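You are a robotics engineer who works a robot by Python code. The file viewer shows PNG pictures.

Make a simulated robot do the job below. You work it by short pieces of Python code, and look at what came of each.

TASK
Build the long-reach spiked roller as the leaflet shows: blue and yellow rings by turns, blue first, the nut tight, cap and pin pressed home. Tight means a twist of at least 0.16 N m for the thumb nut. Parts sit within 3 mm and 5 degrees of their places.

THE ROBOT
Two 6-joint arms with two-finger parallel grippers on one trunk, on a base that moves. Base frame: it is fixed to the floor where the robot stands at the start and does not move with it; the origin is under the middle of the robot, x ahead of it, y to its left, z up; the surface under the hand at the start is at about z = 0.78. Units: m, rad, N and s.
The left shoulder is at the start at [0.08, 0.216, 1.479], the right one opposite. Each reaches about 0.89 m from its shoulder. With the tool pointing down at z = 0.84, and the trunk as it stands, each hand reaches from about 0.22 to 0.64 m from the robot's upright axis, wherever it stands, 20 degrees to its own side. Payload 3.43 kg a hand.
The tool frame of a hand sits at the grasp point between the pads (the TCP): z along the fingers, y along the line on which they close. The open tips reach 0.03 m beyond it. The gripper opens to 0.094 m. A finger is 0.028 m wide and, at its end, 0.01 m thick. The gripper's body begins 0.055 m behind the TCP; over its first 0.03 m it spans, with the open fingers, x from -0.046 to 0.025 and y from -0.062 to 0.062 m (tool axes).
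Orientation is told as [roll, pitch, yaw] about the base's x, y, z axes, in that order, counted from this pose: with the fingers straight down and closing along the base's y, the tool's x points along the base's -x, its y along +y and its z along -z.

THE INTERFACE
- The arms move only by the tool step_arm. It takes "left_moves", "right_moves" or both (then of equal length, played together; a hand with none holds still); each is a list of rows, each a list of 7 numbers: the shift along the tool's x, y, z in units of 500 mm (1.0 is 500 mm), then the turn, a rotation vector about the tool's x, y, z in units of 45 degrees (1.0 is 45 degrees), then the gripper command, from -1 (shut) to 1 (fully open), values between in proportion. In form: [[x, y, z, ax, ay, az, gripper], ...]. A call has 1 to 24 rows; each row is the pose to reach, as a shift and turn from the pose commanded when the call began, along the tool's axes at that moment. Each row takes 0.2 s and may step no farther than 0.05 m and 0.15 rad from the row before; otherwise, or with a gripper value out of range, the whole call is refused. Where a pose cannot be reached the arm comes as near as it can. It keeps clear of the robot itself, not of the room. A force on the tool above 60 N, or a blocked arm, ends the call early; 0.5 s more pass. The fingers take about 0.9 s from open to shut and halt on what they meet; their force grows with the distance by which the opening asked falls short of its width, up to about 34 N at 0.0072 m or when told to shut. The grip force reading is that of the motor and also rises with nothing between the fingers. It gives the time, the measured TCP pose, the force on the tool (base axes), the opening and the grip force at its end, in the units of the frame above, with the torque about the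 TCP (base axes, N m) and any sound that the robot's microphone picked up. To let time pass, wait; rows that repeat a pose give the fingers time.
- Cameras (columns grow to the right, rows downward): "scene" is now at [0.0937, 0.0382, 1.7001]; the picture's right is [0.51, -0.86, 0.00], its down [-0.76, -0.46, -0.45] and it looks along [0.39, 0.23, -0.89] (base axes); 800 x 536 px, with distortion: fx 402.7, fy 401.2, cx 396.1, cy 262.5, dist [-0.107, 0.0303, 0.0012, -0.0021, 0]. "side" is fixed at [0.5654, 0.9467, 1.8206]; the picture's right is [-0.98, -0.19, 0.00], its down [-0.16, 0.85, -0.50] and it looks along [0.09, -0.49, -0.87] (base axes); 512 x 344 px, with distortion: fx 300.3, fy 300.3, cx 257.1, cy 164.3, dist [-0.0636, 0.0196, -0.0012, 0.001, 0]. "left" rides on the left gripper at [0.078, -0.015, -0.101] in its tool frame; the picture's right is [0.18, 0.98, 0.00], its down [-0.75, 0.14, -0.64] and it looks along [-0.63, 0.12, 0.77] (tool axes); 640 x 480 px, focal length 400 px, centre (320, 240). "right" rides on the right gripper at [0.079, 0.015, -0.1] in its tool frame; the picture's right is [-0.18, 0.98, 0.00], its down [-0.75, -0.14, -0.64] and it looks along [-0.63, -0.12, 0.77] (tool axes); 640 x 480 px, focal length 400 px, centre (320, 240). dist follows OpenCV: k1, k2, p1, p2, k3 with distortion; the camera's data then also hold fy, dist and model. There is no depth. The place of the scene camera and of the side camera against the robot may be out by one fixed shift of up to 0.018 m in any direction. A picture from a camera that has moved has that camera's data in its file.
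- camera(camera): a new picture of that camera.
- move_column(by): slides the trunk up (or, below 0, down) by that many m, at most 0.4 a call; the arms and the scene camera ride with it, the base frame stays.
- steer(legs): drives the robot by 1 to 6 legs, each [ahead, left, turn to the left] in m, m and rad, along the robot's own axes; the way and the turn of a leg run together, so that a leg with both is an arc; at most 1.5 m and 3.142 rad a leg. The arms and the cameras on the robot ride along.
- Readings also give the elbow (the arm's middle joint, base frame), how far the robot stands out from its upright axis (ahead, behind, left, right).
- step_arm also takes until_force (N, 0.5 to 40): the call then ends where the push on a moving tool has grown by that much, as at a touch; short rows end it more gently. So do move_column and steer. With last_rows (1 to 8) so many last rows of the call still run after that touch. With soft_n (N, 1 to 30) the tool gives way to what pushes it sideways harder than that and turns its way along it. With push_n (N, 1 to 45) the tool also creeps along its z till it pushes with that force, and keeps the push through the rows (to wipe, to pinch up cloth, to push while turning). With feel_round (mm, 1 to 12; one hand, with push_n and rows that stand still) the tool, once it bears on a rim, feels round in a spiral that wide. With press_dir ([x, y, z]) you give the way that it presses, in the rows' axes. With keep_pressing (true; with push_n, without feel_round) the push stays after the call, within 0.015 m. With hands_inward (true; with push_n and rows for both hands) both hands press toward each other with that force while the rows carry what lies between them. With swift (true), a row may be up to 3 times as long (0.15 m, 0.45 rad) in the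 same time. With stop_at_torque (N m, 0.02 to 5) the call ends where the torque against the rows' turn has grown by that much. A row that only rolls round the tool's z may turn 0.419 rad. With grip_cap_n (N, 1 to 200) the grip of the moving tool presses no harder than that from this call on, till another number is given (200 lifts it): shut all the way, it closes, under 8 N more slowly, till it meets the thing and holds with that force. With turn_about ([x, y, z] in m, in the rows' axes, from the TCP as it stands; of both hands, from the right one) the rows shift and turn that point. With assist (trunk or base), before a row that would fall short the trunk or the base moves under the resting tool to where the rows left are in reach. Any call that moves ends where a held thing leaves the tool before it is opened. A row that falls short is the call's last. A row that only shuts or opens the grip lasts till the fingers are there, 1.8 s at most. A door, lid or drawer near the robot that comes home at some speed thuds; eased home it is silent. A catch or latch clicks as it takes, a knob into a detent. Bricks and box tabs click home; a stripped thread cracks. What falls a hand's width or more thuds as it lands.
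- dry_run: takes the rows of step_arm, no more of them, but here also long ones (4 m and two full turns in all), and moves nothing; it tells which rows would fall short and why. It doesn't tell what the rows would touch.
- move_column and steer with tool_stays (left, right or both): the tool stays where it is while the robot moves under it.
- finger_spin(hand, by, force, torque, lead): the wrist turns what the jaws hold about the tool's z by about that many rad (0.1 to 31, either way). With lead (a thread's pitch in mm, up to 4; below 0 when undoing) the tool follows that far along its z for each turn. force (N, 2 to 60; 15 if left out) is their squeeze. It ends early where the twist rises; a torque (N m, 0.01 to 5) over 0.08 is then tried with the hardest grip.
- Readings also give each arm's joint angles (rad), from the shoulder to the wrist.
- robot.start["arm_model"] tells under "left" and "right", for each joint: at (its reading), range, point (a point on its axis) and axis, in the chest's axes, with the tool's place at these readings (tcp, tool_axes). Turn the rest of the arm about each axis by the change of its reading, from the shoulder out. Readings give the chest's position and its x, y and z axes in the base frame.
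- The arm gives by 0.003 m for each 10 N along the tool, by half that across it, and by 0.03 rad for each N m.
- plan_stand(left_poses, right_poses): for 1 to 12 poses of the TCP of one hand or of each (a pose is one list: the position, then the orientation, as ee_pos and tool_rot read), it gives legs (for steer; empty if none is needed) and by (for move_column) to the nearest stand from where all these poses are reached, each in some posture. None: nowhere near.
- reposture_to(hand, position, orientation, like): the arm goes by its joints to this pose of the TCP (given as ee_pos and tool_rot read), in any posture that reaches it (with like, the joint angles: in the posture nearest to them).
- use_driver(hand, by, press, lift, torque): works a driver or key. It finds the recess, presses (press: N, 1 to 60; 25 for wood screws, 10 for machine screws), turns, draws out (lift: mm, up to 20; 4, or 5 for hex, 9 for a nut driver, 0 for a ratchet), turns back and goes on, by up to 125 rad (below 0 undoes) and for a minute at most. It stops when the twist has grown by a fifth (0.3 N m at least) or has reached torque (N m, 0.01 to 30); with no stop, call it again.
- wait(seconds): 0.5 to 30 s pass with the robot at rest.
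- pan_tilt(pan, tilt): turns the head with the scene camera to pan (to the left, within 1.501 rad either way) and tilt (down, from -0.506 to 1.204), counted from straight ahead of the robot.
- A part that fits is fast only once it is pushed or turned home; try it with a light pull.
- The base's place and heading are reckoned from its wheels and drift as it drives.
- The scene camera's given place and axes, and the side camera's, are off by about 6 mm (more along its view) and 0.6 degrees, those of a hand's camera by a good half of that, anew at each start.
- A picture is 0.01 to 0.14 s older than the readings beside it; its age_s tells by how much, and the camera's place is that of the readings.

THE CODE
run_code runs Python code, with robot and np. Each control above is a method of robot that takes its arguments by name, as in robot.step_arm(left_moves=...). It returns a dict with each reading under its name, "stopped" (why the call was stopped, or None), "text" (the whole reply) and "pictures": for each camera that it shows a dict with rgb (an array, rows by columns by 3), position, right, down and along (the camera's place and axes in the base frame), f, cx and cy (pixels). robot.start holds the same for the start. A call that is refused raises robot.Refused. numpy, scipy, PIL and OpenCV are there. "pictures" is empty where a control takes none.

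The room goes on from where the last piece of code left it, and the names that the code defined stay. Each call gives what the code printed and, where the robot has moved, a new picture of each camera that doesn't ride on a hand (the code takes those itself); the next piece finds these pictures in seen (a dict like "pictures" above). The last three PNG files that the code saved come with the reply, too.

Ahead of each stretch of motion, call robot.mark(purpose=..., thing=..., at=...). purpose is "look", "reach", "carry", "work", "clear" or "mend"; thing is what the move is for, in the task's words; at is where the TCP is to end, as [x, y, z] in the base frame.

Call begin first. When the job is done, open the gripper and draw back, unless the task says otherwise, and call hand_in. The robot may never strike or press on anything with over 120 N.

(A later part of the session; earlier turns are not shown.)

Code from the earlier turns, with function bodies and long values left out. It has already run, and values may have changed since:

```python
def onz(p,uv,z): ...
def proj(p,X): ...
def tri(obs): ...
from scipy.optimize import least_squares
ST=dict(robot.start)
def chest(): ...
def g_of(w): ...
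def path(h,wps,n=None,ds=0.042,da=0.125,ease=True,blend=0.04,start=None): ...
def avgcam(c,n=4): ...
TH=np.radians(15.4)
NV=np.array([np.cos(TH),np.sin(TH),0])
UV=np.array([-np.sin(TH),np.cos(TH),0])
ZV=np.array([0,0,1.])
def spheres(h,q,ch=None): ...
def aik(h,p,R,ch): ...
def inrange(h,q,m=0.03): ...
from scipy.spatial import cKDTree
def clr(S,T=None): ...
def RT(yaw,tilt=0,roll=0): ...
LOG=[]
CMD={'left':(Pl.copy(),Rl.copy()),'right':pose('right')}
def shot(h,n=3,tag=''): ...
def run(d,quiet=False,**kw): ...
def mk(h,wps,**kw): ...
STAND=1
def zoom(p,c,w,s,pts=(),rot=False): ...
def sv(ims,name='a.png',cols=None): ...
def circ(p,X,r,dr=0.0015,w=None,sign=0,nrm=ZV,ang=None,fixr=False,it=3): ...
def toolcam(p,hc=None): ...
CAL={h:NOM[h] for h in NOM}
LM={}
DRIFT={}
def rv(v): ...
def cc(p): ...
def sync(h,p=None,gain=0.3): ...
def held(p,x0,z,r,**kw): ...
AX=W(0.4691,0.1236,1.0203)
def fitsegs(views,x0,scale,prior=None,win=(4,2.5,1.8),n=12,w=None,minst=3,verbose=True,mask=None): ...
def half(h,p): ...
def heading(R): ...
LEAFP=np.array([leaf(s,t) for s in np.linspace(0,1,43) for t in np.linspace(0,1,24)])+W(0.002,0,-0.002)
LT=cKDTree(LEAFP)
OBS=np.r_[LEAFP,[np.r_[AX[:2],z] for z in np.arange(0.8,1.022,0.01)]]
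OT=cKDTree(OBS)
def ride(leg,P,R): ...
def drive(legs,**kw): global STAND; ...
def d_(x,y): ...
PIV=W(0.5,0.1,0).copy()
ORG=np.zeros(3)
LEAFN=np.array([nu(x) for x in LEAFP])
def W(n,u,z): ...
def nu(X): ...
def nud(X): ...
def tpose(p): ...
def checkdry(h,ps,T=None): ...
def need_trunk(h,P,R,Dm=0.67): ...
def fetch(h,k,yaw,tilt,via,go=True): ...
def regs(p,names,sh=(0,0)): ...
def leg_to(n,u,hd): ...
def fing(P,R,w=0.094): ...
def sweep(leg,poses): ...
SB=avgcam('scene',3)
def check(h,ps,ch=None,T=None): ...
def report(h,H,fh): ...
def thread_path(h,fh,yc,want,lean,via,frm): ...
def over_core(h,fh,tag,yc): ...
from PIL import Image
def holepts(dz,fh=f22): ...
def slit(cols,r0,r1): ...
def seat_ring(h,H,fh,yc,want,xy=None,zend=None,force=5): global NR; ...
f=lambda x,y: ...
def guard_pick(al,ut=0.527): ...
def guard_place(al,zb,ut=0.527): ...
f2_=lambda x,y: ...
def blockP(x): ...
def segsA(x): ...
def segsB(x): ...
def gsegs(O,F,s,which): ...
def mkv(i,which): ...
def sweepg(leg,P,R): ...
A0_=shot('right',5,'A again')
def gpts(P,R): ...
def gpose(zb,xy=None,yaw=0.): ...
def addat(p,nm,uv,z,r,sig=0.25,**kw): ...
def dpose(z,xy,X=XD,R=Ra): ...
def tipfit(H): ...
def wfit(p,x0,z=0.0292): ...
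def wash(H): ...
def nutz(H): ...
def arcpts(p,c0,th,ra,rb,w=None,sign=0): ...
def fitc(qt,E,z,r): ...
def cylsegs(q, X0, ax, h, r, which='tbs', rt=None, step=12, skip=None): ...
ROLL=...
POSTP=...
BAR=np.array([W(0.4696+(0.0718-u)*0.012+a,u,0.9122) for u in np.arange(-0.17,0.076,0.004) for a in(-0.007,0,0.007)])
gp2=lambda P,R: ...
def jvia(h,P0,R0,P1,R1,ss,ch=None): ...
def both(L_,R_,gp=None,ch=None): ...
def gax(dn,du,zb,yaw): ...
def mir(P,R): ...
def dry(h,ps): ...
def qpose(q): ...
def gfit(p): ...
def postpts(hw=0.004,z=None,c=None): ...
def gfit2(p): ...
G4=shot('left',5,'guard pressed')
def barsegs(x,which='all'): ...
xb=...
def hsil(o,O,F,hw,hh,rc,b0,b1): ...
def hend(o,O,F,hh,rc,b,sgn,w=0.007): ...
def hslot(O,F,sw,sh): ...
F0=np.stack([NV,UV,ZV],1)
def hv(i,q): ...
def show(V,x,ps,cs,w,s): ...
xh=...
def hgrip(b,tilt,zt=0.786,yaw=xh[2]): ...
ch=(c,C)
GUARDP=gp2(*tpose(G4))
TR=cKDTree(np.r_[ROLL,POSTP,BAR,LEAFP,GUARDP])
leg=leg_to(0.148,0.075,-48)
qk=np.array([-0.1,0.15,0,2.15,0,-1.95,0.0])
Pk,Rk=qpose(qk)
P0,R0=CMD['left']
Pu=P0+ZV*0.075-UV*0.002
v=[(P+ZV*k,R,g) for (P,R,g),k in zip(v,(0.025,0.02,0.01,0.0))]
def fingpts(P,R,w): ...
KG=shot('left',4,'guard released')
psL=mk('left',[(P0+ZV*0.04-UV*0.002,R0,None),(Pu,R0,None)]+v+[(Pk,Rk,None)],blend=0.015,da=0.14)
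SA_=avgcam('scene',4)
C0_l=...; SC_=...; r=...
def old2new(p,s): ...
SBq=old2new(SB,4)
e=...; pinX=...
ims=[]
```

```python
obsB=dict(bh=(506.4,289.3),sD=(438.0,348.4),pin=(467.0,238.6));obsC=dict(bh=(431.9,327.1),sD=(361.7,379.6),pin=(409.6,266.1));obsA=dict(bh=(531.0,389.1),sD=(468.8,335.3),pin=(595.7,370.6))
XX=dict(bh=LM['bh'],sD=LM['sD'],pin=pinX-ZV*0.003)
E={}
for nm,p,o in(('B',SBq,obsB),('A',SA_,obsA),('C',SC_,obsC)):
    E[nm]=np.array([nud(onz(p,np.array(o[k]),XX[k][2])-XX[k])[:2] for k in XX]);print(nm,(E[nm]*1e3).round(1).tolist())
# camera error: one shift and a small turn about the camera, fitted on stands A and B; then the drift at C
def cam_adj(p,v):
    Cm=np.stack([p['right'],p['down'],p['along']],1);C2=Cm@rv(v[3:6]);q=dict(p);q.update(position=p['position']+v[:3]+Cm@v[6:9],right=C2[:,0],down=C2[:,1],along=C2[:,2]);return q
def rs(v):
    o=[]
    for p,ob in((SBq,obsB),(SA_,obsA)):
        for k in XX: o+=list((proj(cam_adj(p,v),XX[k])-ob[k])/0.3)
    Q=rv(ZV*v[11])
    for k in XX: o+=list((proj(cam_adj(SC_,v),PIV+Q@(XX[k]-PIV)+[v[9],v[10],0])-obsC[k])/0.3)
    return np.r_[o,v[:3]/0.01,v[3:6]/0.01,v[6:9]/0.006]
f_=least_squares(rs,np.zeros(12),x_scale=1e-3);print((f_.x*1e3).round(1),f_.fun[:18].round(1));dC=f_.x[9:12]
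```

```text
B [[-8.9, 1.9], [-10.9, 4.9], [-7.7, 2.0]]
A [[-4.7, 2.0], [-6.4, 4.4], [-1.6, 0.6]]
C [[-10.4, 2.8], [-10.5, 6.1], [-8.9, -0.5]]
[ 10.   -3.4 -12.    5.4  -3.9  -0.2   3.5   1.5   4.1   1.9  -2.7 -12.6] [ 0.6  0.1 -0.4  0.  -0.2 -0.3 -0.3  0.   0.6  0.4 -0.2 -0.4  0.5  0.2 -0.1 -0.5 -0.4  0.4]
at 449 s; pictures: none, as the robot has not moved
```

```python
keepN={k:np.array([nu(x) for x in globals()[k]]) for k in('ROLL','POSTP','BAR','GUARDP','POST')};pinN=nu(pinX)
def reframe():
    global TR
    for k,v_ in keepN.items(): globals()[k]=ORG+v_@np.array([NV,UV,ZV])
    TR=cKDTree(np.r_[ROLL,POSTP,BAR,LEAFP,GUARDP]);globals()['F0']=np.stack([NV,UV,ZV],1)
def apply_drift(d,prev):
    global TH,NV,UV,ORG,LEAFP,LT,OBS,OT,AX
    Q=rv(ZV*d[2]);T_=lambda X:PIV+Q@(X-PIV)+[d[0],d[1],0]
    for k in LM: LM[k]=T_(LM[k])
    AX=LM['tip'].copy()
    for s in DRIFT: o=DRIFT[s];t=Q@[o[0],o[1],0];DRIFT[s]=np.array([t[0]+d[0],t[1]+d[1],o[2]+d[2]])
    DRIFT[prev]=np.array(d) if prev not in DRIFT else DRIFT[prev]
    ORG=T_(ORG);TH+=d[2];NV=Q@NV;UV=Q@UV
    LEAFP=np.array([W(*x) for x in LEAFN]);LT=cKDTree(LEAFP);OBS=np.r_[LEAFP,[np.r_[AX[:2],z] for z in np.arange(0.8,1.022,0.01)]];OT=cKDTree(OBS);reframe()
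print(STAND,list(DRIFT));apply_drift(dC,5)
ch=chest();print('chest',nu(ch[0]),np.degrees(np.arctan2(ch[1][1,0],ch[1][0,0])-TH),'shoulder',nu(ch[0]+ch[1]@[0.08,0.216,0]),nu(LM['bh']))
def wD(P,R,ch):
    return np.linalg.norm(P-R@[0,0,0.205]-(ch[0]+ch[1]@[0.0797,0.2156,0]))
for b in (0.035,0.04,0.05,0.06):
    for tl in (0,-3,-5,-8):
        P,R=hgrip(b,tl);dz=need_trunk('left',P,R,0.6805);c2=(ch[0]+ZV*dz,ch[1]);q=aik('left',P,R,c2)
        print(b,tl,'D',round(wD(P,R,ch),4),'dz',round(dz,3),round(clr(spheres('left',q,c2),LT),3),q.round(2))
```

```text
6 [0, 1, 2, 3, 4]
chest [0.1409 0.0694 1.5037] -46.53889664723034 shoulder [0.3527 0.1599 1.5038] [ 0.472  -0.1205  0.912 ]
0.035 0 D 0.677 dz 0 0.02 [ 1.7   0.54  0.    0.5   0.   -1.05  0.76]
0.035 -3 D 0.6831 dz -0.003 0.026 [ 1.72  0.6   0.    0.41  0.04 -1.05  0.72]
0.035 -5 D 0.6875 dz -0.01 0.025 [ 1.73  0.61  0.    0.41  0.07 -1.09  0.7 ]
0.035 -8 D 0.6945 dz -0.02 0.024 [ 1.75  0.63  0.    0.41  0.1  -1.15  0.67]
0.04 0 D 0.6796 dz 0 0.024 [ 1.71  0.57  0.    0.45  0.   -1.02  0.75]
0.04 -3 D 0.6857 dz -0.007 0.026 [ 1.73  0.61  0.    0.41  0.04 -1.06  0.71]
0.04 -5 D 0.6901 dz -0.013 0.025 [ 1.74  0.62  0.    0.41  0.07 -1.1   0.69]
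0.04 -8 D 0.6972 dz -0.024 0.023 [ 1.75  0.64  0.    0.41  0.1  -1.16  0.66]
0.05 0 D 0.6848 dz -0.006 0.026 [ 1.72  0.6   0.    0.41  0.   -1.01  0.74]
0.05 -3 D 0.691 dz -0.015 0.025 [ 1.74  0.62  0.    0.41  0.04 -1.07  0.7 ]
0.05 -5 D 0.6955 dz -0.022 0.024 [ 1.75  0.63  0.    0.41  0.06 -1.11  0.68]
0.05 -8 D 0.7028 dz -0.033 0.022 [ 1.77  0.66  0.    0.41  0.1  -1.18  0.65]
0.06 0 D 0.6901 dz -0.013 0.025 [ 1.74  0.62  0.    0.41  0.   -1.03  0.72]
0.06 -3 D 0.6965 dz -0.023 0.024 [ 1.75  0.64  0.    0.41  0.04 -1.09  0.69]
0.06 -5 D 0.7011 dz -0.03 0.023 [ 1.76  0.65  0.    0.41  0.06 -1.13  0.67]
0.06 -8 D 0.7084 dz -0.041 0.021 [ 1.78  0.67  0.    0.41  0.09 -1.2   0.64]
at 449 s; pictures: none, as the robot has not moved
```

```python
Pg,Rg=hgrip(0.04,0);print(nu(Pg));ax_=rv(ZV*np.radians(xh[2]))@UV
def rowinfo(ps,ch=None):
    ch=ch or chest();o=[]
    for P,R,g in ps:
        q=aik('left',P,R,ch);o.append([*nu(P),wD(P,R,ch),clr(spheres('left',q,ch),LT) if q is not None else -1,*(q[[0,3,5,6]] if q is not None else [0]*4)])
    return np.round(o,3)
for n_,u_,z_ in [(0.70,0.56,0.90),(0.72,0.56,0.90),(0.74,0.56,0.92),(0.76,0.55,0.94),(0.68,0.58,0.87),(0.70,0.575,0.88),(0.66,0.585,0.86),(0.78,0.52,0.96)]:
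    print(rowinfo([(W(n_,u_,z_),Rg,0)])[0])
print(rowinfo([(Pg+ax_*s*1.15+ZV*s,Rg,0) for s in(0.04,0.03,0.02,0.01,0)]))
```

```text
[0.6509 0.534  0.8165]
[ 0.7    0.56   0.9    0.663  0.07   1.667  0.711 -1.305  0.794]
[ 0.72   0.56   0.9    0.674  0.09   1.639  0.559 -1.236  0.822]
[ 0.74   0.56   0.92   0.674  0.106  1.613  0.565 -1.274  0.849]
[ 0.76   0.55   0.94   0.669  0.112  1.575  0.642 -1.346  0.886]
[ 0.68   0.58   0.87   0.684 -1.     0.     0.     0.     0.   ]
[ 0.7    0.575  0.88   0.685 -1.     0.     0.     0.     0.   ]
[ 0.66   0.585  0.86   0.684 -1.     0.     0.     0.     0.   ]
[ 0.78   0.52   0.96   0.654  0.102  1.512  0.815 -1.461  0.95 ]
[[ 0.647  0.58   0.856  0.678  0.047  1.77   0.493 -1.122  0.691]
 [ 0.648  0.568  0.846  0.678  0.04   1.756  0.493 -1.103  0.706]
 [ 0.649  0.557  0.836  0.678  0.034  1.741  0.486 -1.079  0.721]
 [ 0.65   0.545  0.826  0.679  0.029  1.725  0.471 -1.052  0.737]
 [ 0.651  0.534  0.816  0.68   0.024  1.709  0.446 -1.019  0.753]]
at 449 s; pictures: none, as the robot has not moved
```

```python
sync('left',C0_l,gain=1.0)
Ps=W(0.692,0.553,0.893)
v=jvia('left',*CMD['left'],W(0.745,0.50,0.965),RT(85,0),(0.25,0.5,0.75))
v=[(P,R,g_of(0.046)) for P,R,g in v]
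psL=mk('left',v+[(W(0.745,0.50,0.965),RT(85,0),None),(Ps,Rg,None)],blend=0.03,ds=0.046,da=0.135)
print(rowinfo(psL));print([round(float(clr(spheres('left',aik('left',P,R,ch)),TR)),3) for P,R,g in psL])
t=dry('left',psL[:24]);print(len(psL),t)
if t.startswith('every') and min(float(clr(spheres('left',aik('left',P,R,ch)),TR)) for P,R,g in psL)>0.04:
    robot.mark(purpose='reach',thing='handle',at=Pg.tolist())
    r=run({'left':psL});H0=shot('left',5,'pre handle');Image.fromarray(H0['rgb']).resize((1280,960),Image.LANCZOS).save('a.png')
```

```text
[[ 0.632 -0.159  1.134  0.398  0.162 -0.033  2.125 -1.938  0.018]
 [ 0.664 -0.134  1.124  0.409  0.154  0.061  2.084 -1.921  0.057]
 [ 0.696 -0.11   1.114  0.423  0.147  0.152  2.03  -1.902  0.098]
 [ 0.728 -0.086  1.104  0.441  0.14   0.237  1.962 -1.881  0.142]
 [ 0.757 -0.059  1.095  0.459  0.132  0.32   1.894 -1.861  0.189]
 [ 0.777 -0.023  1.085  0.469  0.122  0.41   1.854 -1.845  0.23 ]
 [ 0.796  0.016  1.075  0.479  0.109  0.501  1.81  -1.829  0.27 ]
 [ 0.814  0.054  1.065  0.494  0.097  0.59   1.75  -1.809  0.312]
 [ 0.832  0.092  1.055  0.511  0.087  0.674  1.675 -1.785  0.357]
 [ 0.842  0.133  1.045  0.524  0.077  0.759  1.619 -1.766  0.401]
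 [ 0.842  0.177  1.036  0.531  0.067  0.849  1.586 -1.754  0.441]
 [ 0.841  0.221  1.026  0.541  0.059  0.938  1.538 -1.738  0.482]
 [ 0.84   0.264  1.017  0.555  0.055  1.025  1.471 -1.716  0.523]
 [ 0.838  0.308  1.008  0.57   0.057  1.109  1.394 -1.69   0.568]
 [ 0.823  0.348  0.999  0.577  0.057  1.194  1.355 -1.677  0.611]
 [ 0.803  0.387  0.99   0.583  0.057  1.281  1.323 -1.667  0.65 ]
 [ 0.783  0.426  0.981  0.592  0.058  1.367  1.271 -1.65   0.69 ]
 [ 0.763  0.465  0.973  0.604  0.062  1.453  1.196 -1.624  0.731]
 [ 0.742  0.501  0.958  0.62   0.067  1.53   1.095 -1.574  0.774]
 [ 0.719  0.526  0.93   0.636  0.064  1.595  0.974 -1.472  0.78 ]
 [ 0.701  0.544  0.905  0.651  0.06   1.645  0.842 -1.371  0.788]
 [ 0.692  0.553  0.893  0.659  0.06   1.67   0.758 -1.312  0.792]]
[0.086, 0.083, 0.082, 0.082, 0.083, 0.083, 0.084, 0.087, 0.087, 0.077, 0.067, 0.059, 0.055, 0.057, 0.057, 0.057, 0.058, 0.062, 0.067, 0.064, 0.06, 0.06]
22 every row is in reach
t 453.5 stopped: None
  left [0.4998, 0.7227, 0.8934] [ -0.2  -0.1 110.6] F [0.6, 0.2, -0.2] T [0.03, 0.0, 0.0] open 0.0455 ff 0.1
  >> ["left joints allow a turn about the tool's z of: [3.665, -2.094]", 'stops so far: 1']
at 454 s; pictures: scene, side, a.png
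```

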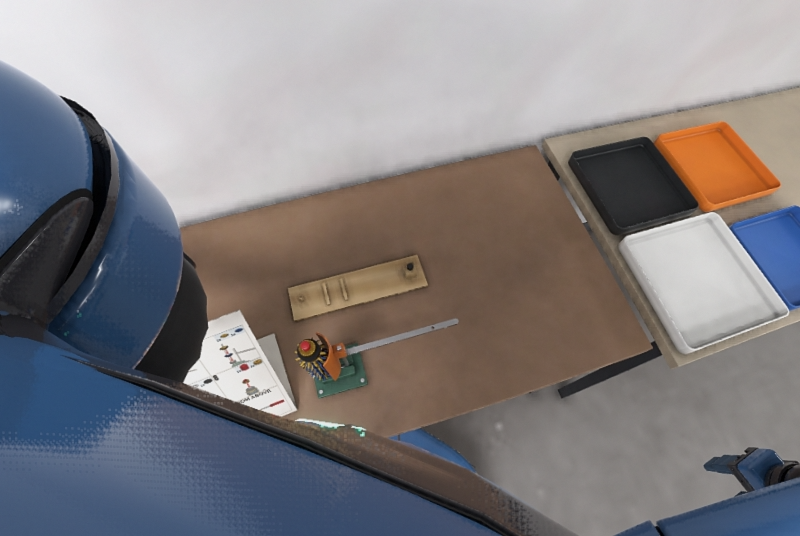

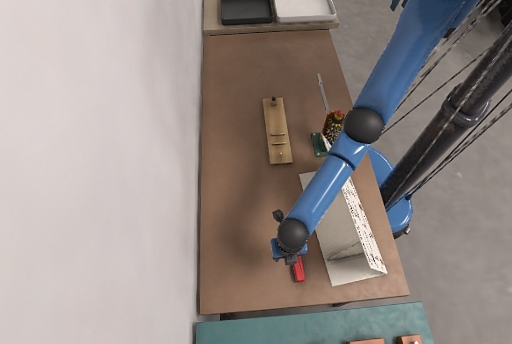

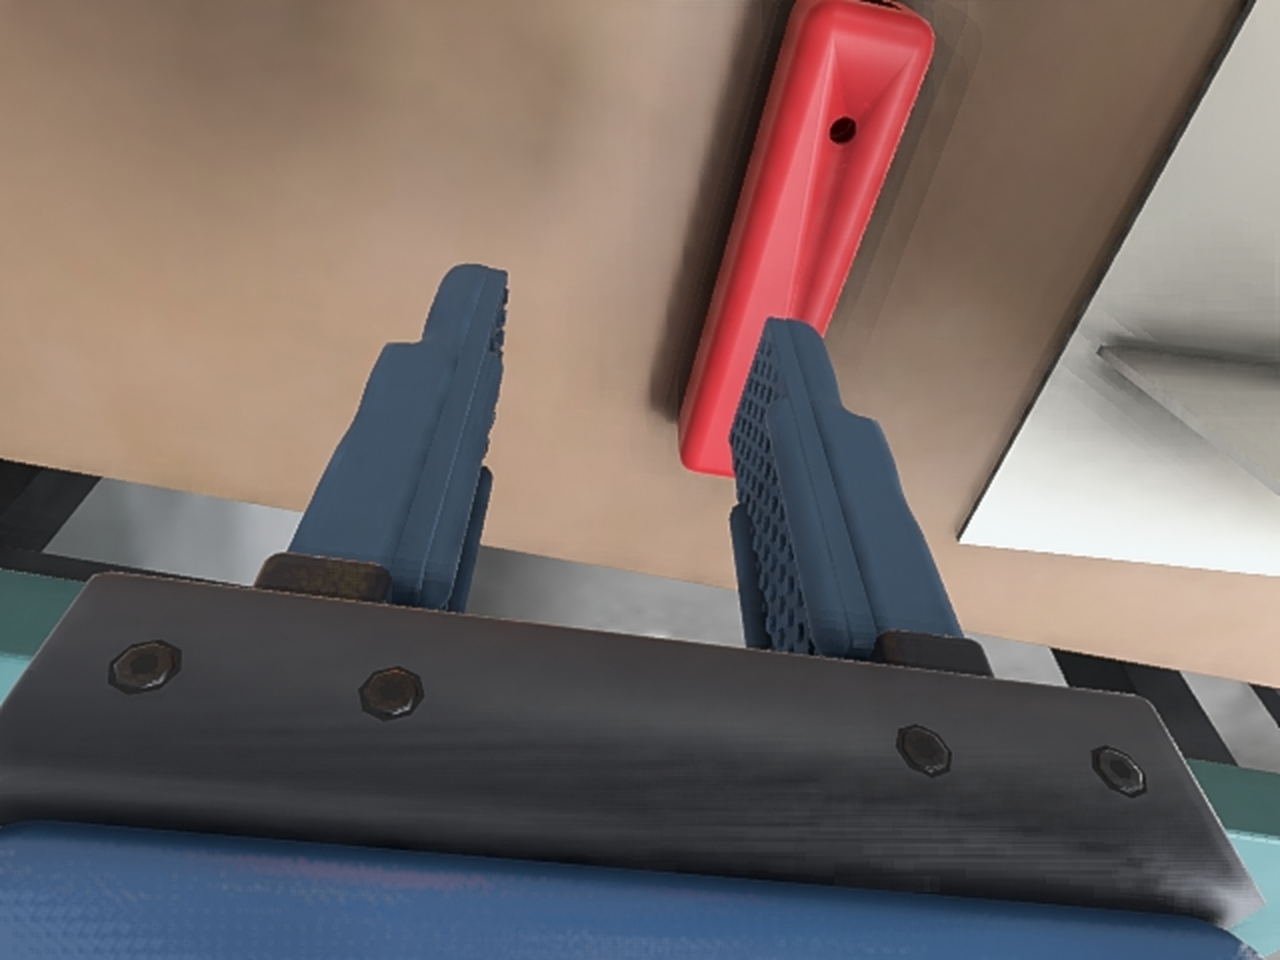

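```python
q=cc(H0);HS=xh[3:10].copy();HS[1]=0.013;print(HS)
chole=circ(q,onz(q,f2_(843,129.5),0.806),0.003,dr=0.001,w=(1,0,0),sign=1);print('hole',nu(chole['X']),chole['r'],chole['res'],'was 0.6521 0.5171')
def fnH(x):
    O=W(x[0],x[1],0.793);F=rv(ZV*np.radians(x[2]))@F0;o=q['position']
    s=hsil(o,O,F,x[3],0.013,0.0044,0.008,0.07);return s+hend(o,O,F,0.013,0.0044,x[4],-1,0.007)
hn=nu(chole['X'])
xH,E=fitsegs([(q,fnH)],np.array([hn[0]+0.0018,hn[1]-0.023,4.5,0.0141,0.13]),[1e-3,1e-3,1,1e-3,1e-3],prior=[2e-3,1e-5,2,1e-3,5e-3],w=(1,-1,0),win=(4,2.5,1.5),mask=lambda q,U:(U[:,1]<155)|(U[:,0]<360))
sv([zoom(H0,(400,120),125,4,list(E[0])+list(chole['E']))])
dsh=hn[:2]-[0.6521,0.5171];print('shift',dsh)
LT2=cKDTree(LEAFP+dsh[0]*NV+dsh[1]*UV)
xh[:3]=xH[:3]
Pg,Rg=hgrip(0.04,0,yaw=xH[2]);ax_=rv(ZV*np.radians(xH[2]))@UV;print(nu(Pg),wD(Pg,Rg,ch),clr(spheres('left',aik('left',Pg,Rg,ch)),LT2))
```

```text
[0.0141 0.013  0.0044 0.0066 0.0037 0.13   0.0044]
hole [0.6514 0.5171 0.806 ] 0.0028475677957569092 0.04357584823668089 was 0.6521 0.5171
fit [0.6532 0.4941 4.3655 0.0146 0.1281] sd [0.0002 0.     0.2467 0.0001 0.0002] med res px 0.02 n 34
shift [-0.0007  0.    ]
[0.6501 0.534  0.8165] 0.6792287560316557 0.023506767268710767
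at 454 s; pictures: a.png
```

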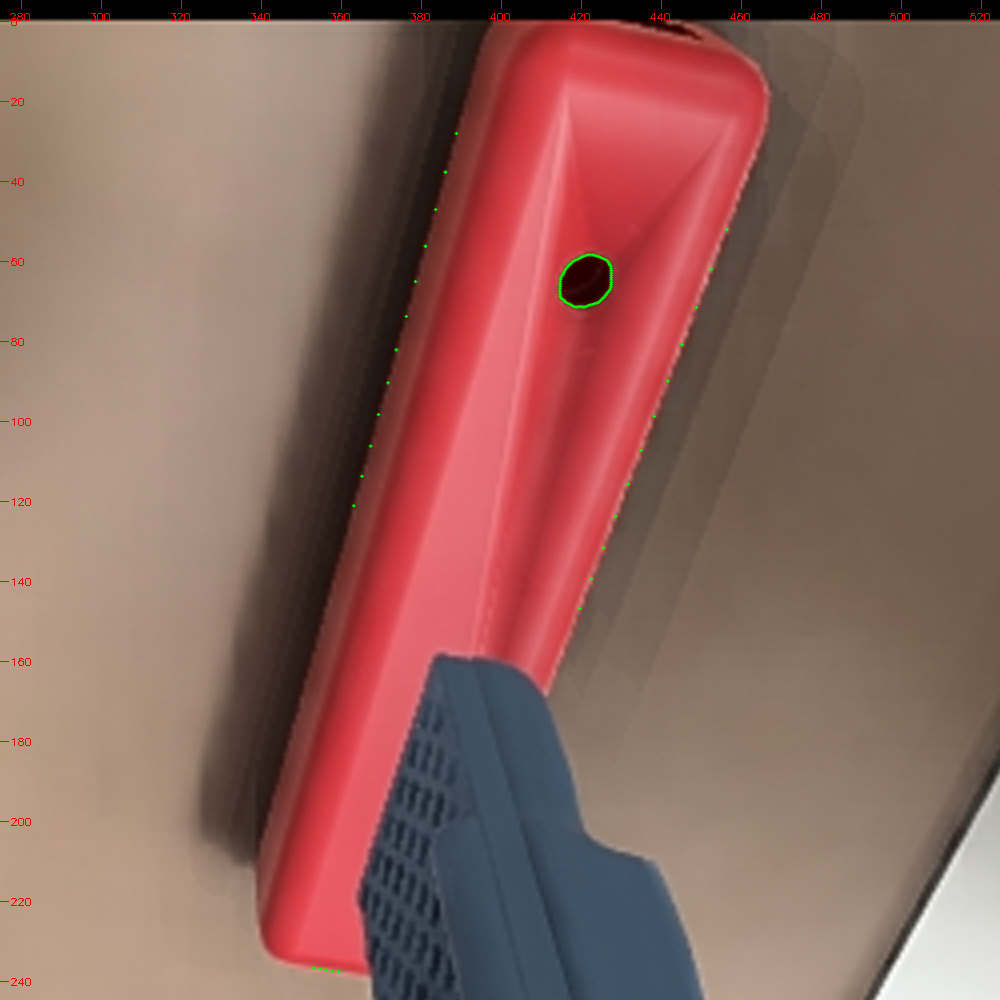

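```python
half('left',H0)
ps=[(W(0.675,0.563,0.877),Rg,g_of(0.047)),(Pg+ax_*0.038+ZV*0.042+NV*0.005,Rg,g_of(0.047)),(Pg+ax_*0.028+ZV*0.027,Rg,g_of(0.047)),(Pg+ax_*0.016+ZV*0.014,Rg,g_of(0.045)),(Pg+ax_*0.006+ZV*0.005,Rg,g_of(0.043)),(Pg,Rg,g_of(0.043))]
print(rowinfo(ps));t=dry('left',ps);print(t)
if t.startswith('every'):
    r=run({'left':ps});print(ST['chest position'])
    if not r['stopped']:
        r=run({'left':[(Pg,Rg,-1.)]},grip_cap_n=32)
        GH=shot('left',5,'grip handle');P,R=tpose(GH);print(nu(P),heading(R),np.degrees(nud(R[:,2])[:2]))
        Image.fromarray(GH['rgb']).resize((1280,960),Image.LANCZOS).save('a.png')
```

```text
[[ 0.675  0.563  0.877  0.666  0.056  1.708  0.677 -1.246  0.751]
 [ 0.652  0.572  0.858  0.673  0.044  1.754  0.58  -1.167  0.705]
 [ 0.648  0.562  0.844  0.675  0.035  1.749  0.545 -1.121  0.71 ]
 [ 0.649  0.55   0.83   0.677  0.029  1.733  0.501 -1.074  0.726]
 [ 0.65   0.54   0.822  0.678  0.024  1.719  0.48  -1.046  0.74 ]
 [ 0.65   0.534  0.816  0.679  0.022  1.71   0.471 -1.031  0.748]]
every row is in reach
t 455.3 stopped: None
  left [0.4666, 0.6936, 0.8152] [  0.2   0.2 110.5] F [0.4, -1.0, -0.4] T [0.0, -0.01, -0.05] open 0.0427 ff 0.0
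  >> ["left joints allow a turn about the tool's z of: [3.665, -2.269]", 'stops so far: 1']
[0.1058, 0.1061, 1.5037]
t 456.2 stopped: None
  left [0.4654, 0.6933, 0.817] [  0.1   0.1 110.5] F [-0.6, -0.2, 1.0] T [0.02, -0.03, 0.0] open 0.0291 ff 33.2
  >> ["left joints allow a turn about the tool's z of: [3.665, -2.269]", 'stops so far: 1']
[0.6499 0.535  0.8164] 94.45472609315235 [-0.0677 -0.036 ]
at 456 s; pictures: scene, side, a.png
```

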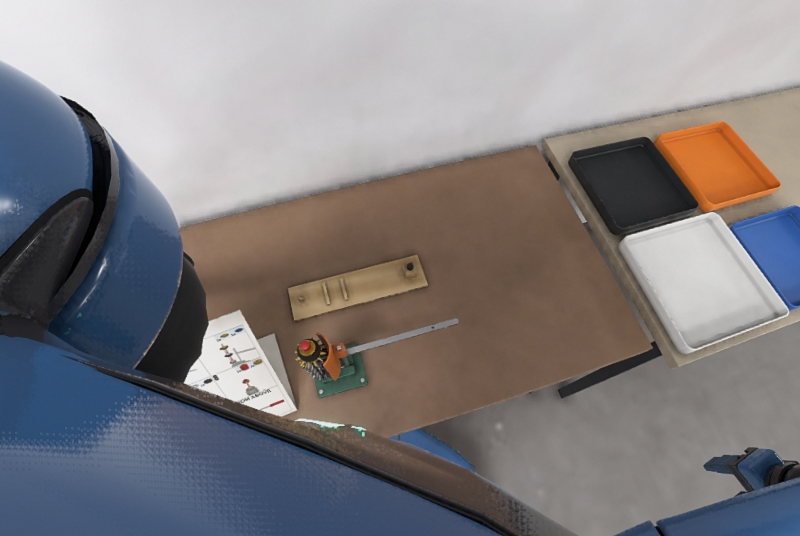

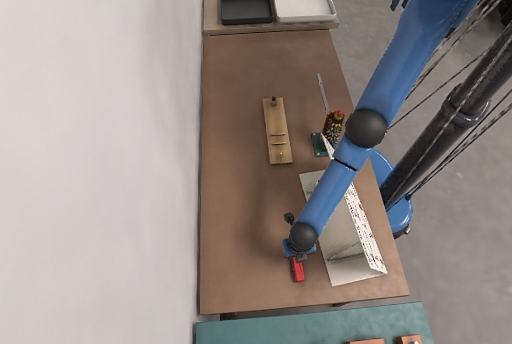

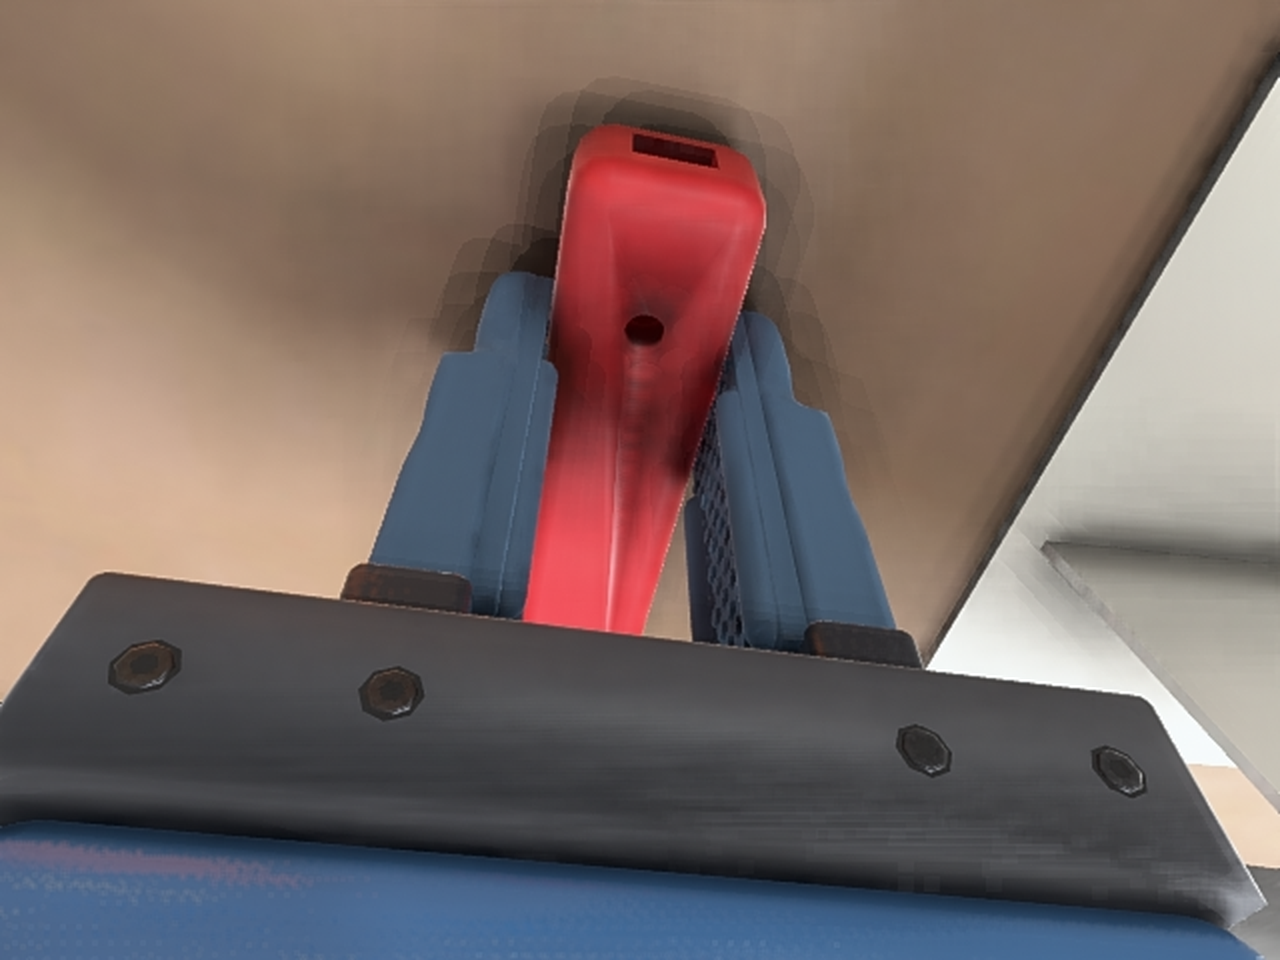

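```python
P,R=tpose(GH);qt=toolcam(GH,CAL['left'])
Fh=rv(ZV*np.radians(heading(R)-90))@F0;HF=R.T@Fh;z0=P[2]-0.793
def hsegs(O,F,o,hw,rc,sw,sh,hh=0.013):
    s=hsil(o,O,F,hw,hh,rc,0.007,0.024)+hslot(O,F,sw,sh);s2=hsil(o,O,F,hw,hh,rc,0.075,0.10);return s+s2
def fnT(x): return hsegs(np.array([x[0],x[1],z0]),rv(np.array([0,0,np.radians(x[6])]))@HF,qt['position'],x[2],x[3],x[4],x[5])
c_=onz(qt,f2_(675,151),z0);print(c_)
xT,E=fitsegs([(qt,fnT)],np.array([c_[0],c_[1],0.015,0.005,0.0065,0.0038,0]),[1e-3]*6+[1],prior=[2e-3,2e-3,1e-3,1e-3,1e-3,1e-3,0.5],w=(1,-0.5,-0.5),win=(2.5,2,1.5),n=16,mask=lambda q,U:U[:,1]<308)
print('slot',xT[4]*2e3,xT[5]*2e3,'width',xT[2]*2e3)
hp=held(GH,(xT[0]-0.023,0),z0-0.013,0.003,dr=0.0012,w=(1,0,0),sign=1);print('hole',hp['X']*1e3,hp['r'],hp['res'],'from mouth',(xT[0]-hp['X'][0])*1e3)
print('hole triangulated',tri([(cc(H0),chole['uv']),(cc(GH),hp['uv'])])[0][2])
sv([zoom(GH,(335,110),60,10,list(E[0])+list(hp['E']))])
```

```text
[ 0.0408 -0.      0.0234]
fit [ 0.041  -0.0002  0.0149  0.0054  0.0064  0.0042  0.0719] sd [0.     0.0001 0.0001 0.0006 0.0001 0.0001 0.0679] med res px 0.04 n 117
slot 12.750753978249511 8.301154830966464 width 29.712138918592885
hole [17.1819 -0.2355 10.3901] 0.002894272949715492 0.07596858089634172 from mouth 23.77007498397908
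hole triangulated 0.8078948774839382
at 456 s; pictures: a.png
```

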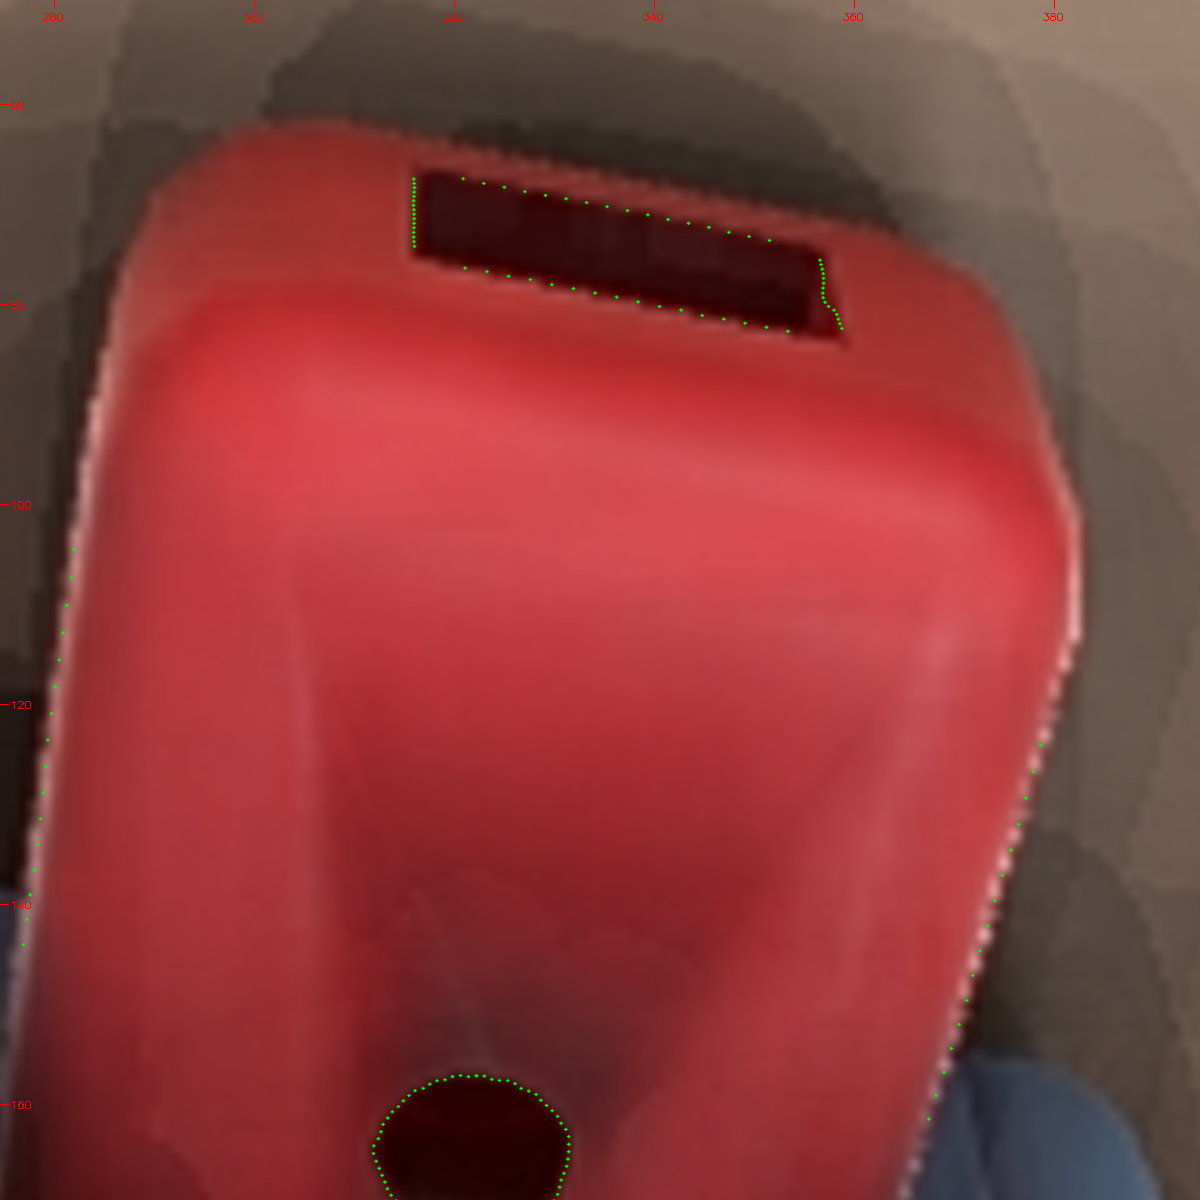

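```python
HO=np.array([0.0408,-0.0002,0.0240]);YB=0.75
def barline(u): return W(0.4719-(u+0.12)*np.tan(np.radians(YB)),u,0.9083)
def hpose(u,dn=0,dz=0,yaw=YB):
    F=rv(ZV*np.radians(yaw+180))@F0;R=F@HF.T;return barline(u)+dn*NV+dz*ZV-R@HO,R
HP=np.array([[a,b,c] for a in(-0.015,0.015) for c in(-0.013,0.013) for b in np.linspace(0,0.13,14)])
hpts=lambda P,R:P+(HO+HP@HF.T)@R.T
half('left',GH);P0,R0=CMD['left'];Ph,Rh=hpose(-0.1844);print(nu(Ph),heading(Rh))
Pa=W(0.745,0.50,0.965);Pb=Ph+NV*0.075-UV*0.012+ZV*0.03;Rb=RT(-72,0)
v=jvia('left',Pa,RT(80,0),Pb,Rb,(0.2,0.4,0.6,0.8));v=[(P+ZV*k,R,None) for (P,R,g),k in zip(v,(0.01,0.02,0.02,0.01))]
ps=[(P0+ax_*0.006+ZV*0.006,R0,-1.),(P0+ax_*0.02+ZV*0.021+NV*0.003,R0,-1.)]
ps+=path('left',[(W(0.685,0.56,0.885),RT(92,0),None),(Pa,RT(80,0),None)]+v+[(Pb,Rb,None),(Ph-UV*0.008+NV*0.015+ZV*0.003,RT(-87,0),None),(Ph,Rh,None)],blend=0.025,ds=0.046,da=0.138,start=ps[-1][:2])
print(rowinfo(ps));print([round(float(clr(spheres('left',aik('left',P,R,ch)),TR)),3) for P,R,g in ps]);hc=[round(float(TR.query(hpts(P,R))[0].min()),3) for P,R,g in ps];print(hc)
print('wall',max(nu(x)[0] for P,R,g in ps for x in hpts(P,R)),len(ps))
ok=checkdry('left',ps)
```

```text
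[ 0.4734 -0.2252  0.9323] -89.25000000000001
[[ 0.65   0.54   0.822  0.678  0.024  1.719  0.489 -1.053  0.741]
 [ 0.652  0.554  0.837  0.676  0.033  1.733  0.521 -1.098  0.727]
 [ 0.667  0.557  0.859  0.67   0.046  1.712  0.622 -1.187  0.728]
 [ 0.691  0.552  0.893  0.658  0.058  1.67   0.775 -1.319  0.726]
 [ 0.714  0.531  0.923  0.639  0.062  1.61   0.947 -1.449  0.707]
 [ 0.736  0.508  0.953  0.623  0.066  1.548  1.074 -1.555  0.69 ]
 [ 0.757  0.476  0.966  0.611  0.064  1.473  1.153 -1.611  0.657]
 [ 0.776  0.436  0.968  0.604  0.06   1.388  1.197 -1.632  0.617]
 [ 0.796  0.397  0.97   0.6    0.058  1.301  1.221 -1.644  0.579]
 [ 0.815  0.357  0.972  0.6    0.058  1.214  1.225 -1.649  0.542]
 [ 0.828  0.316  0.974  0.597  0.058  1.128  1.243 -1.66   0.501]
 [ 0.832  0.273  0.976  0.589  0.055  1.041  1.287 -1.68   0.46 ]
 [ 0.836  0.229  0.978  0.584  0.058  0.952  1.315 -1.694  0.42 ]
 [ 0.84   0.185  0.98   0.583  0.066  0.862  1.323 -1.701  0.382]
 [ 0.839  0.142  0.982  0.581  0.075  0.773  1.334 -1.708  0.341]
 [ 0.827  0.1    0.982  0.574  0.084  0.684  1.369 -1.72   0.298]
 [ 0.815  0.058  0.981  0.57   0.095  0.593  1.391 -1.726  0.258]
 [ 0.803  0.016  0.981  0.57   0.109  0.5    1.394 -1.727  0.218]
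 [ 0.787 -0.024  0.981  0.569  0.122  0.41   1.398 -1.727  0.177]
 [ 0.762 -0.058  0.978  0.564  0.133  0.321  1.425 -1.73   0.134]
 [ 0.736 -0.091  0.976  0.561  0.144  0.23   1.439 -1.729  0.093]
 [ 0.71  -0.125  0.973  0.562  0.155  0.137  1.436 -1.723  0.054]
 [ 0.682 -0.155  0.971  0.562  0.165  0.047  1.435 -1.718  0.012]
 [ 0.647 -0.177  0.969  0.557  0.172 -0.042  1.46  -1.72  -0.031]
 [ 0.612 -0.199  0.966  0.554  0.18  -0.133  1.474 -1.719 -0.072]
 [ 0.577 -0.22   0.964  0.554  0.189 -0.226  1.473 -1.714 -0.111]
 [ 0.543 -0.235  0.959  0.555  0.196 -0.31   1.468 -1.7   -0.159]
 [ 0.513 -0.235  0.946  0.554  0.196 -0.374  1.477 -1.673 -0.226]
 [ 0.488 -0.231  0.936  0.551  0.195 -0.427  1.49  -1.652 -0.279]
 [ 0.473 -0.225  0.932  0.546  0.192 -0.456  1.515 -1.649 -0.29 ]]
[0.025, 0.034, 0.047, 0.059, 0.063, 0.066, 0.064, 0.06, 0.058, 0.059, 0.058, 0.055, 0.058, 0.066, 0.075, 0.084, 0.095, 0.093, 0.093, 0.088, 0.087, 0.09, 0.094, 0.094, 0.097, 0.103, 0.108, 0.104, 0.091, 0.085]
[0.218, 0.214, 0.216, 0.218, 0.218, 0.219, 0.224, 0.233, 0.243, 0.253, 0.258, 0.255, 0.255, 0.26, 0.267, 0.271, 0.272, 0.269, 0.268, 0.242, 0.216, 0.191, 0.164, 0.132, 0.1, 0.071, 0.049, 0.03, 0.025, 0.019]
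wall 0.9285016433857073 30
rows 30 leaflet clearance 0.024 at 0 max dq 0.17 q_end [-0.46  0.13  0.    1.52 -0.   -1.65 -0.29]
left hand would fall short: row 9, 10 (row 9: joint 6 at its end (1 is at the shoulder); short by 0.015 m and 2.967 rad; another posture of the arm reaches the last pose; with assist the robot looks for a place from which the rows are in reach)
at 456 s; pictures: scene, side
```

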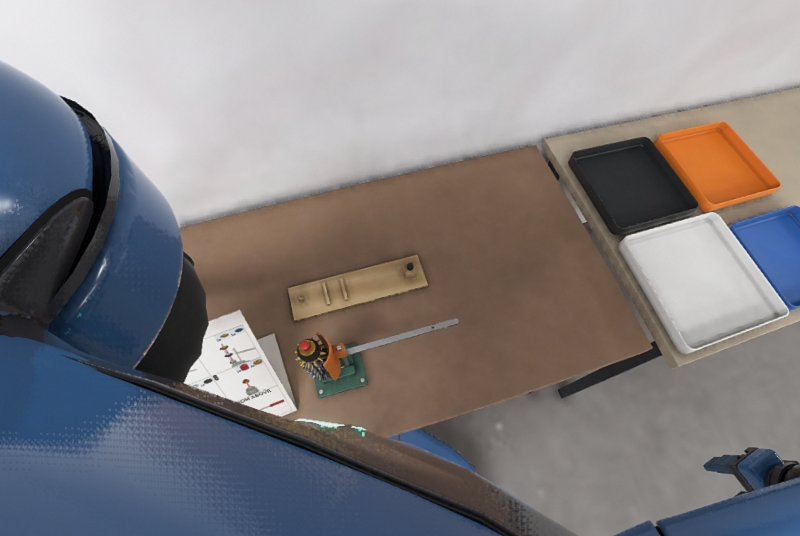

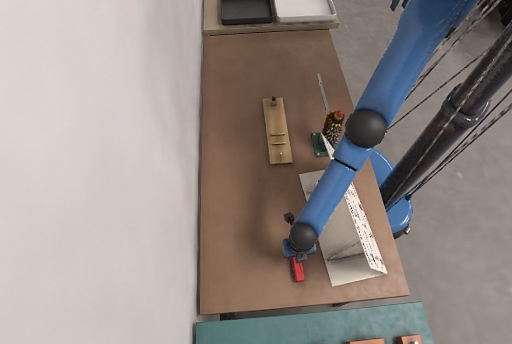

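```python
sh_=ch[0]+ch[1]@[0.08,0.216,0]
def inward(P,d): a=(P-sh_)*[1,1,0];return P-a/np.linalg.norm(a)*d
v2=[(inward(P,d),R,None) for (P,R,g),d in zip(v,(0.02,0.04,0.04,0.025))]
ps=[(P0+ax_*0.006+ZV*0.006,R0,-1.),(P0+ax_*0.02+ZV*0.021+NV*0.003,R0,-1.)]
ps+=path('left',[(W(0.685,0.56,0.885),RT(92,0),None),(Pa,RT(80,0),None)]+v2+[(Pb,Rb,None),(Ph-UV*0.008+NV*0.015+ZV*0.003,RT(-87,0),None),(Ph,Rh,None)],blend=0.025,ds=0.046,da=0.138,start=ps[-1][:2])
cl=[round(float(clr(spheres('left',aik('left',P,R,ch)),TR)),3) for P,R,g in ps];print(cl,'wall',max(nu(x)[0] for P,R,g in ps for x in hpts(P,R)),len(ps))
t=dry('left',ps[:24]);print(t)
if t.startswith('every') and min(cl[2:])>0.04 and all(inrange('left',aik('left',P,R,ch)) for P,R,g in ps):
    robot.mark(purpose='carry',thing='handle',at=hpose(-0.097)[0].tolist())
    r=run({'left':ps});H1=shot('left',6,'handle at bar');q=cc(H1);P,R=tpose(H1)
    print('mouth',nu(P+R@HO),nud(R@HF[:,1]))
    pts=[proj(q,A+(B-A)*t) for A,B in barsegs(xb,'x') for t in np.linspace(0,1,30)]
    sv([zoom(H1,(338,60),62,9,pts)])
```

```text
[0.025, 0.034, 0.047, 0.059, 0.063, 0.066, 0.062, 0.056, 0.052, 0.05, 0.047, 0.047, 0.052, 0.061, 0.072, 0.07, 0.067, 0.067, 0.067, 0.068, 0.072, 0.078, 0.083, 0.089, 0.099, 0.107, 0.104, 0.092, 0.085] wall 0.8912233478124123 29
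every row is in reach
t 463.1 stopped: None
  left [0.507, -0.0855, 0.9321] [ -0.1   0.1 -73.3] F [-1.3, 0.1, -0.5] T [0.01, 0.02, 0.0] open 0.0291 ff 33.7
  >> ["left joints allow a turn about the tool's z of: [2.618, -3.142]", 'stops so far: 1']
mouth [ 0.4734 -0.1838  0.9084] [ 0.0112 -0.9999 -0.0009]
at 463 s; pictures: scene, side, a.png
```

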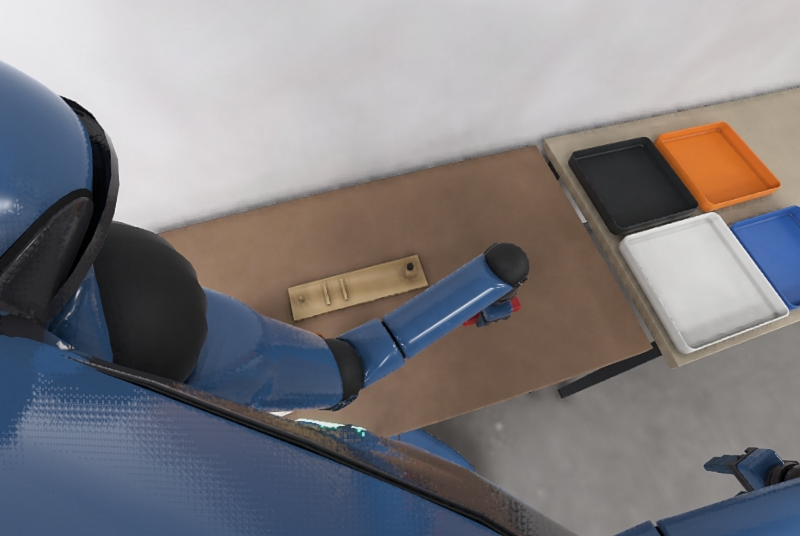

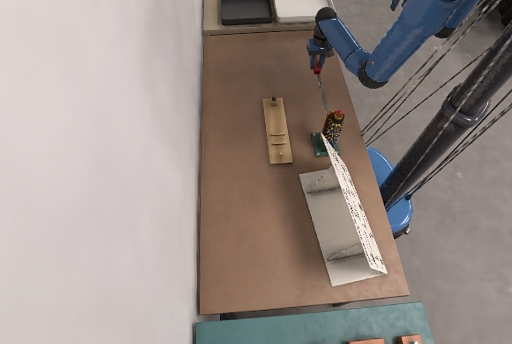

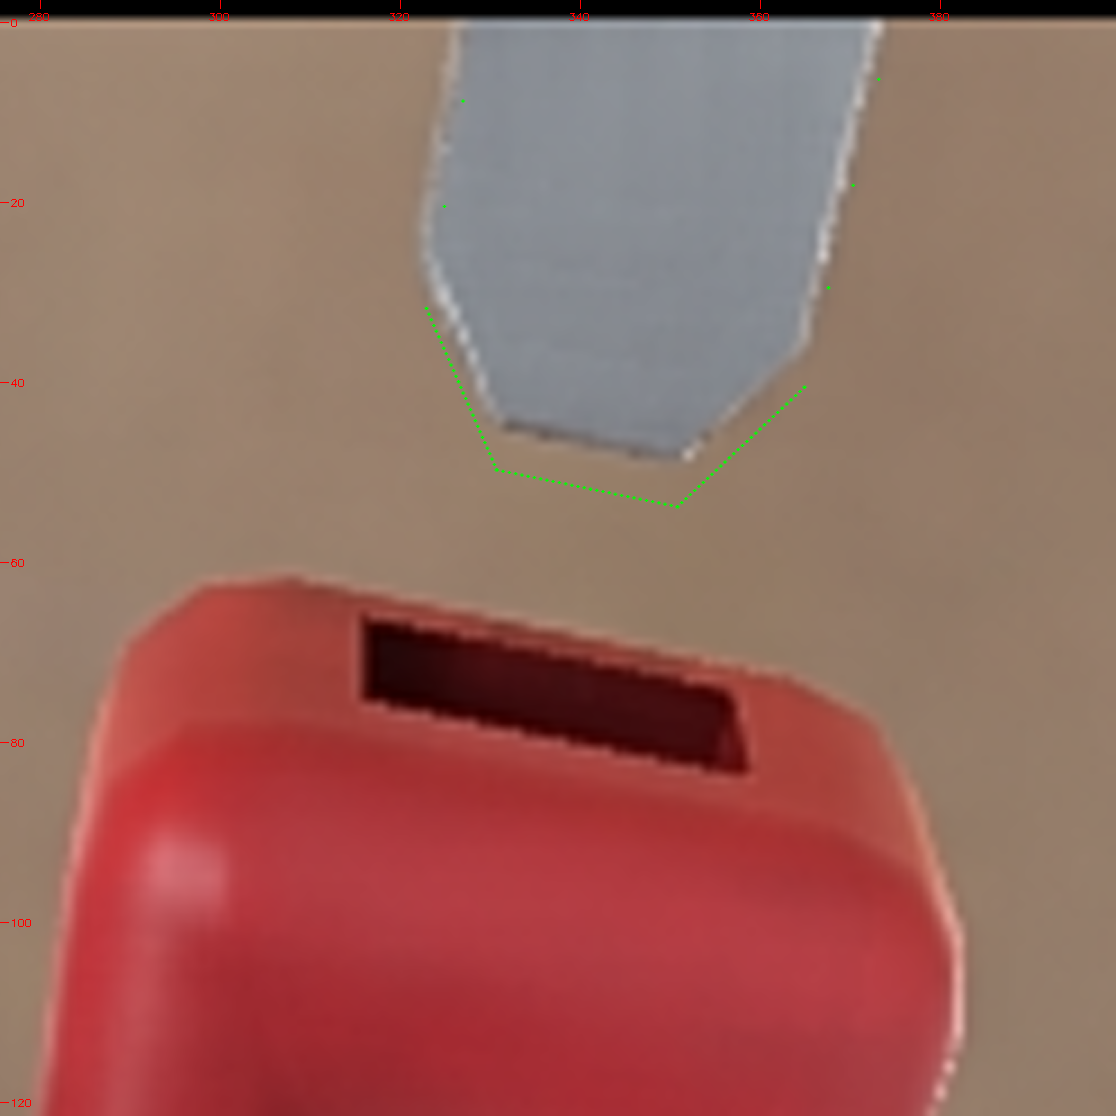

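```python
def barfit(p,x0=(0,0.0015,0,0.006)):
    q=cc(p)
    def fn(x):
        y=xb.copy();y[0]+=x[0];y[4]+=x[1];y[1]+=x[2];y[3]=x[3];y[0]-=np.radians(x[2])*0.05
        n0,yaw,zt,hw,ue,cl,th,he=y;Q=rv(ZV*np.radians(yaw));o=W(n0,-0.12,0);pp=lambda a,u:o+Q@(a*NV+(u+0.12)*UV)+zt*ZV
        return [(pp(-hw,ue+cl),pp(-hw,ue+0.013)),(pp(hw,ue+cl),pp(hw,ue+0.013)),(pp(-he,ue),pp(he,ue)),(pp(-hw,ue+cl),pp(-he,ue)),(pp(hw,ue+cl),pp(he,ue))]
    return fitsegs([(q,fn)],np.array(x0),[1e-3,1e-3,1,1e-3],prior=[3e-3,3e-3,0.5,1e-3],w=(-1,0,1),win=(3,2,1.5),n=16)
xB,E=barfit(H1)
qt=toolcam(H1,CAL['left']);xT1,E2=fitsegs([(qt,fnT)],xT,[1e-3]*6+[1],prior=[2e-3,2e-3,1e-3,1e-3,1e-3,1e-3,0.5],w=(1,-0.5,-0.5),win=(2,1.5),n=16,mask=lambda q,U:U[:,1]<308)
print('slot',xT1[4]*2e3,xT1[5]*2e3,'width',xT1[2]*2e3)
P,R=tpose(H1);m=nu(P+R@HO);be=nu(barline(-0.1764))+[xB[0],xB[1],0];print('mouth - bar end',(m-be)*1e3)
sv([zoom(H1,(338,60),62,9,list(E[0])+list(E2[0]))])
```

```text
fit [-0.0004  0.0012  0.035   0.0061] sd [0.     0.     0.5507 0.    ] med res px 0.09 n 79
fit [ 0.0409 -0.0001  0.0149  0.0065  0.0064  0.0042  0.1161] sd [0.     0.     0.0001 0.0006 0.     0.0001 0.0674] med res px 0.07 n 118
slot 12.865767373301129 8.395460207971668 width 29.76947428864259
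mouth - bar end [ 1.101  -8.6673  0.133 ]
at 463 s; pictures: a.png
```

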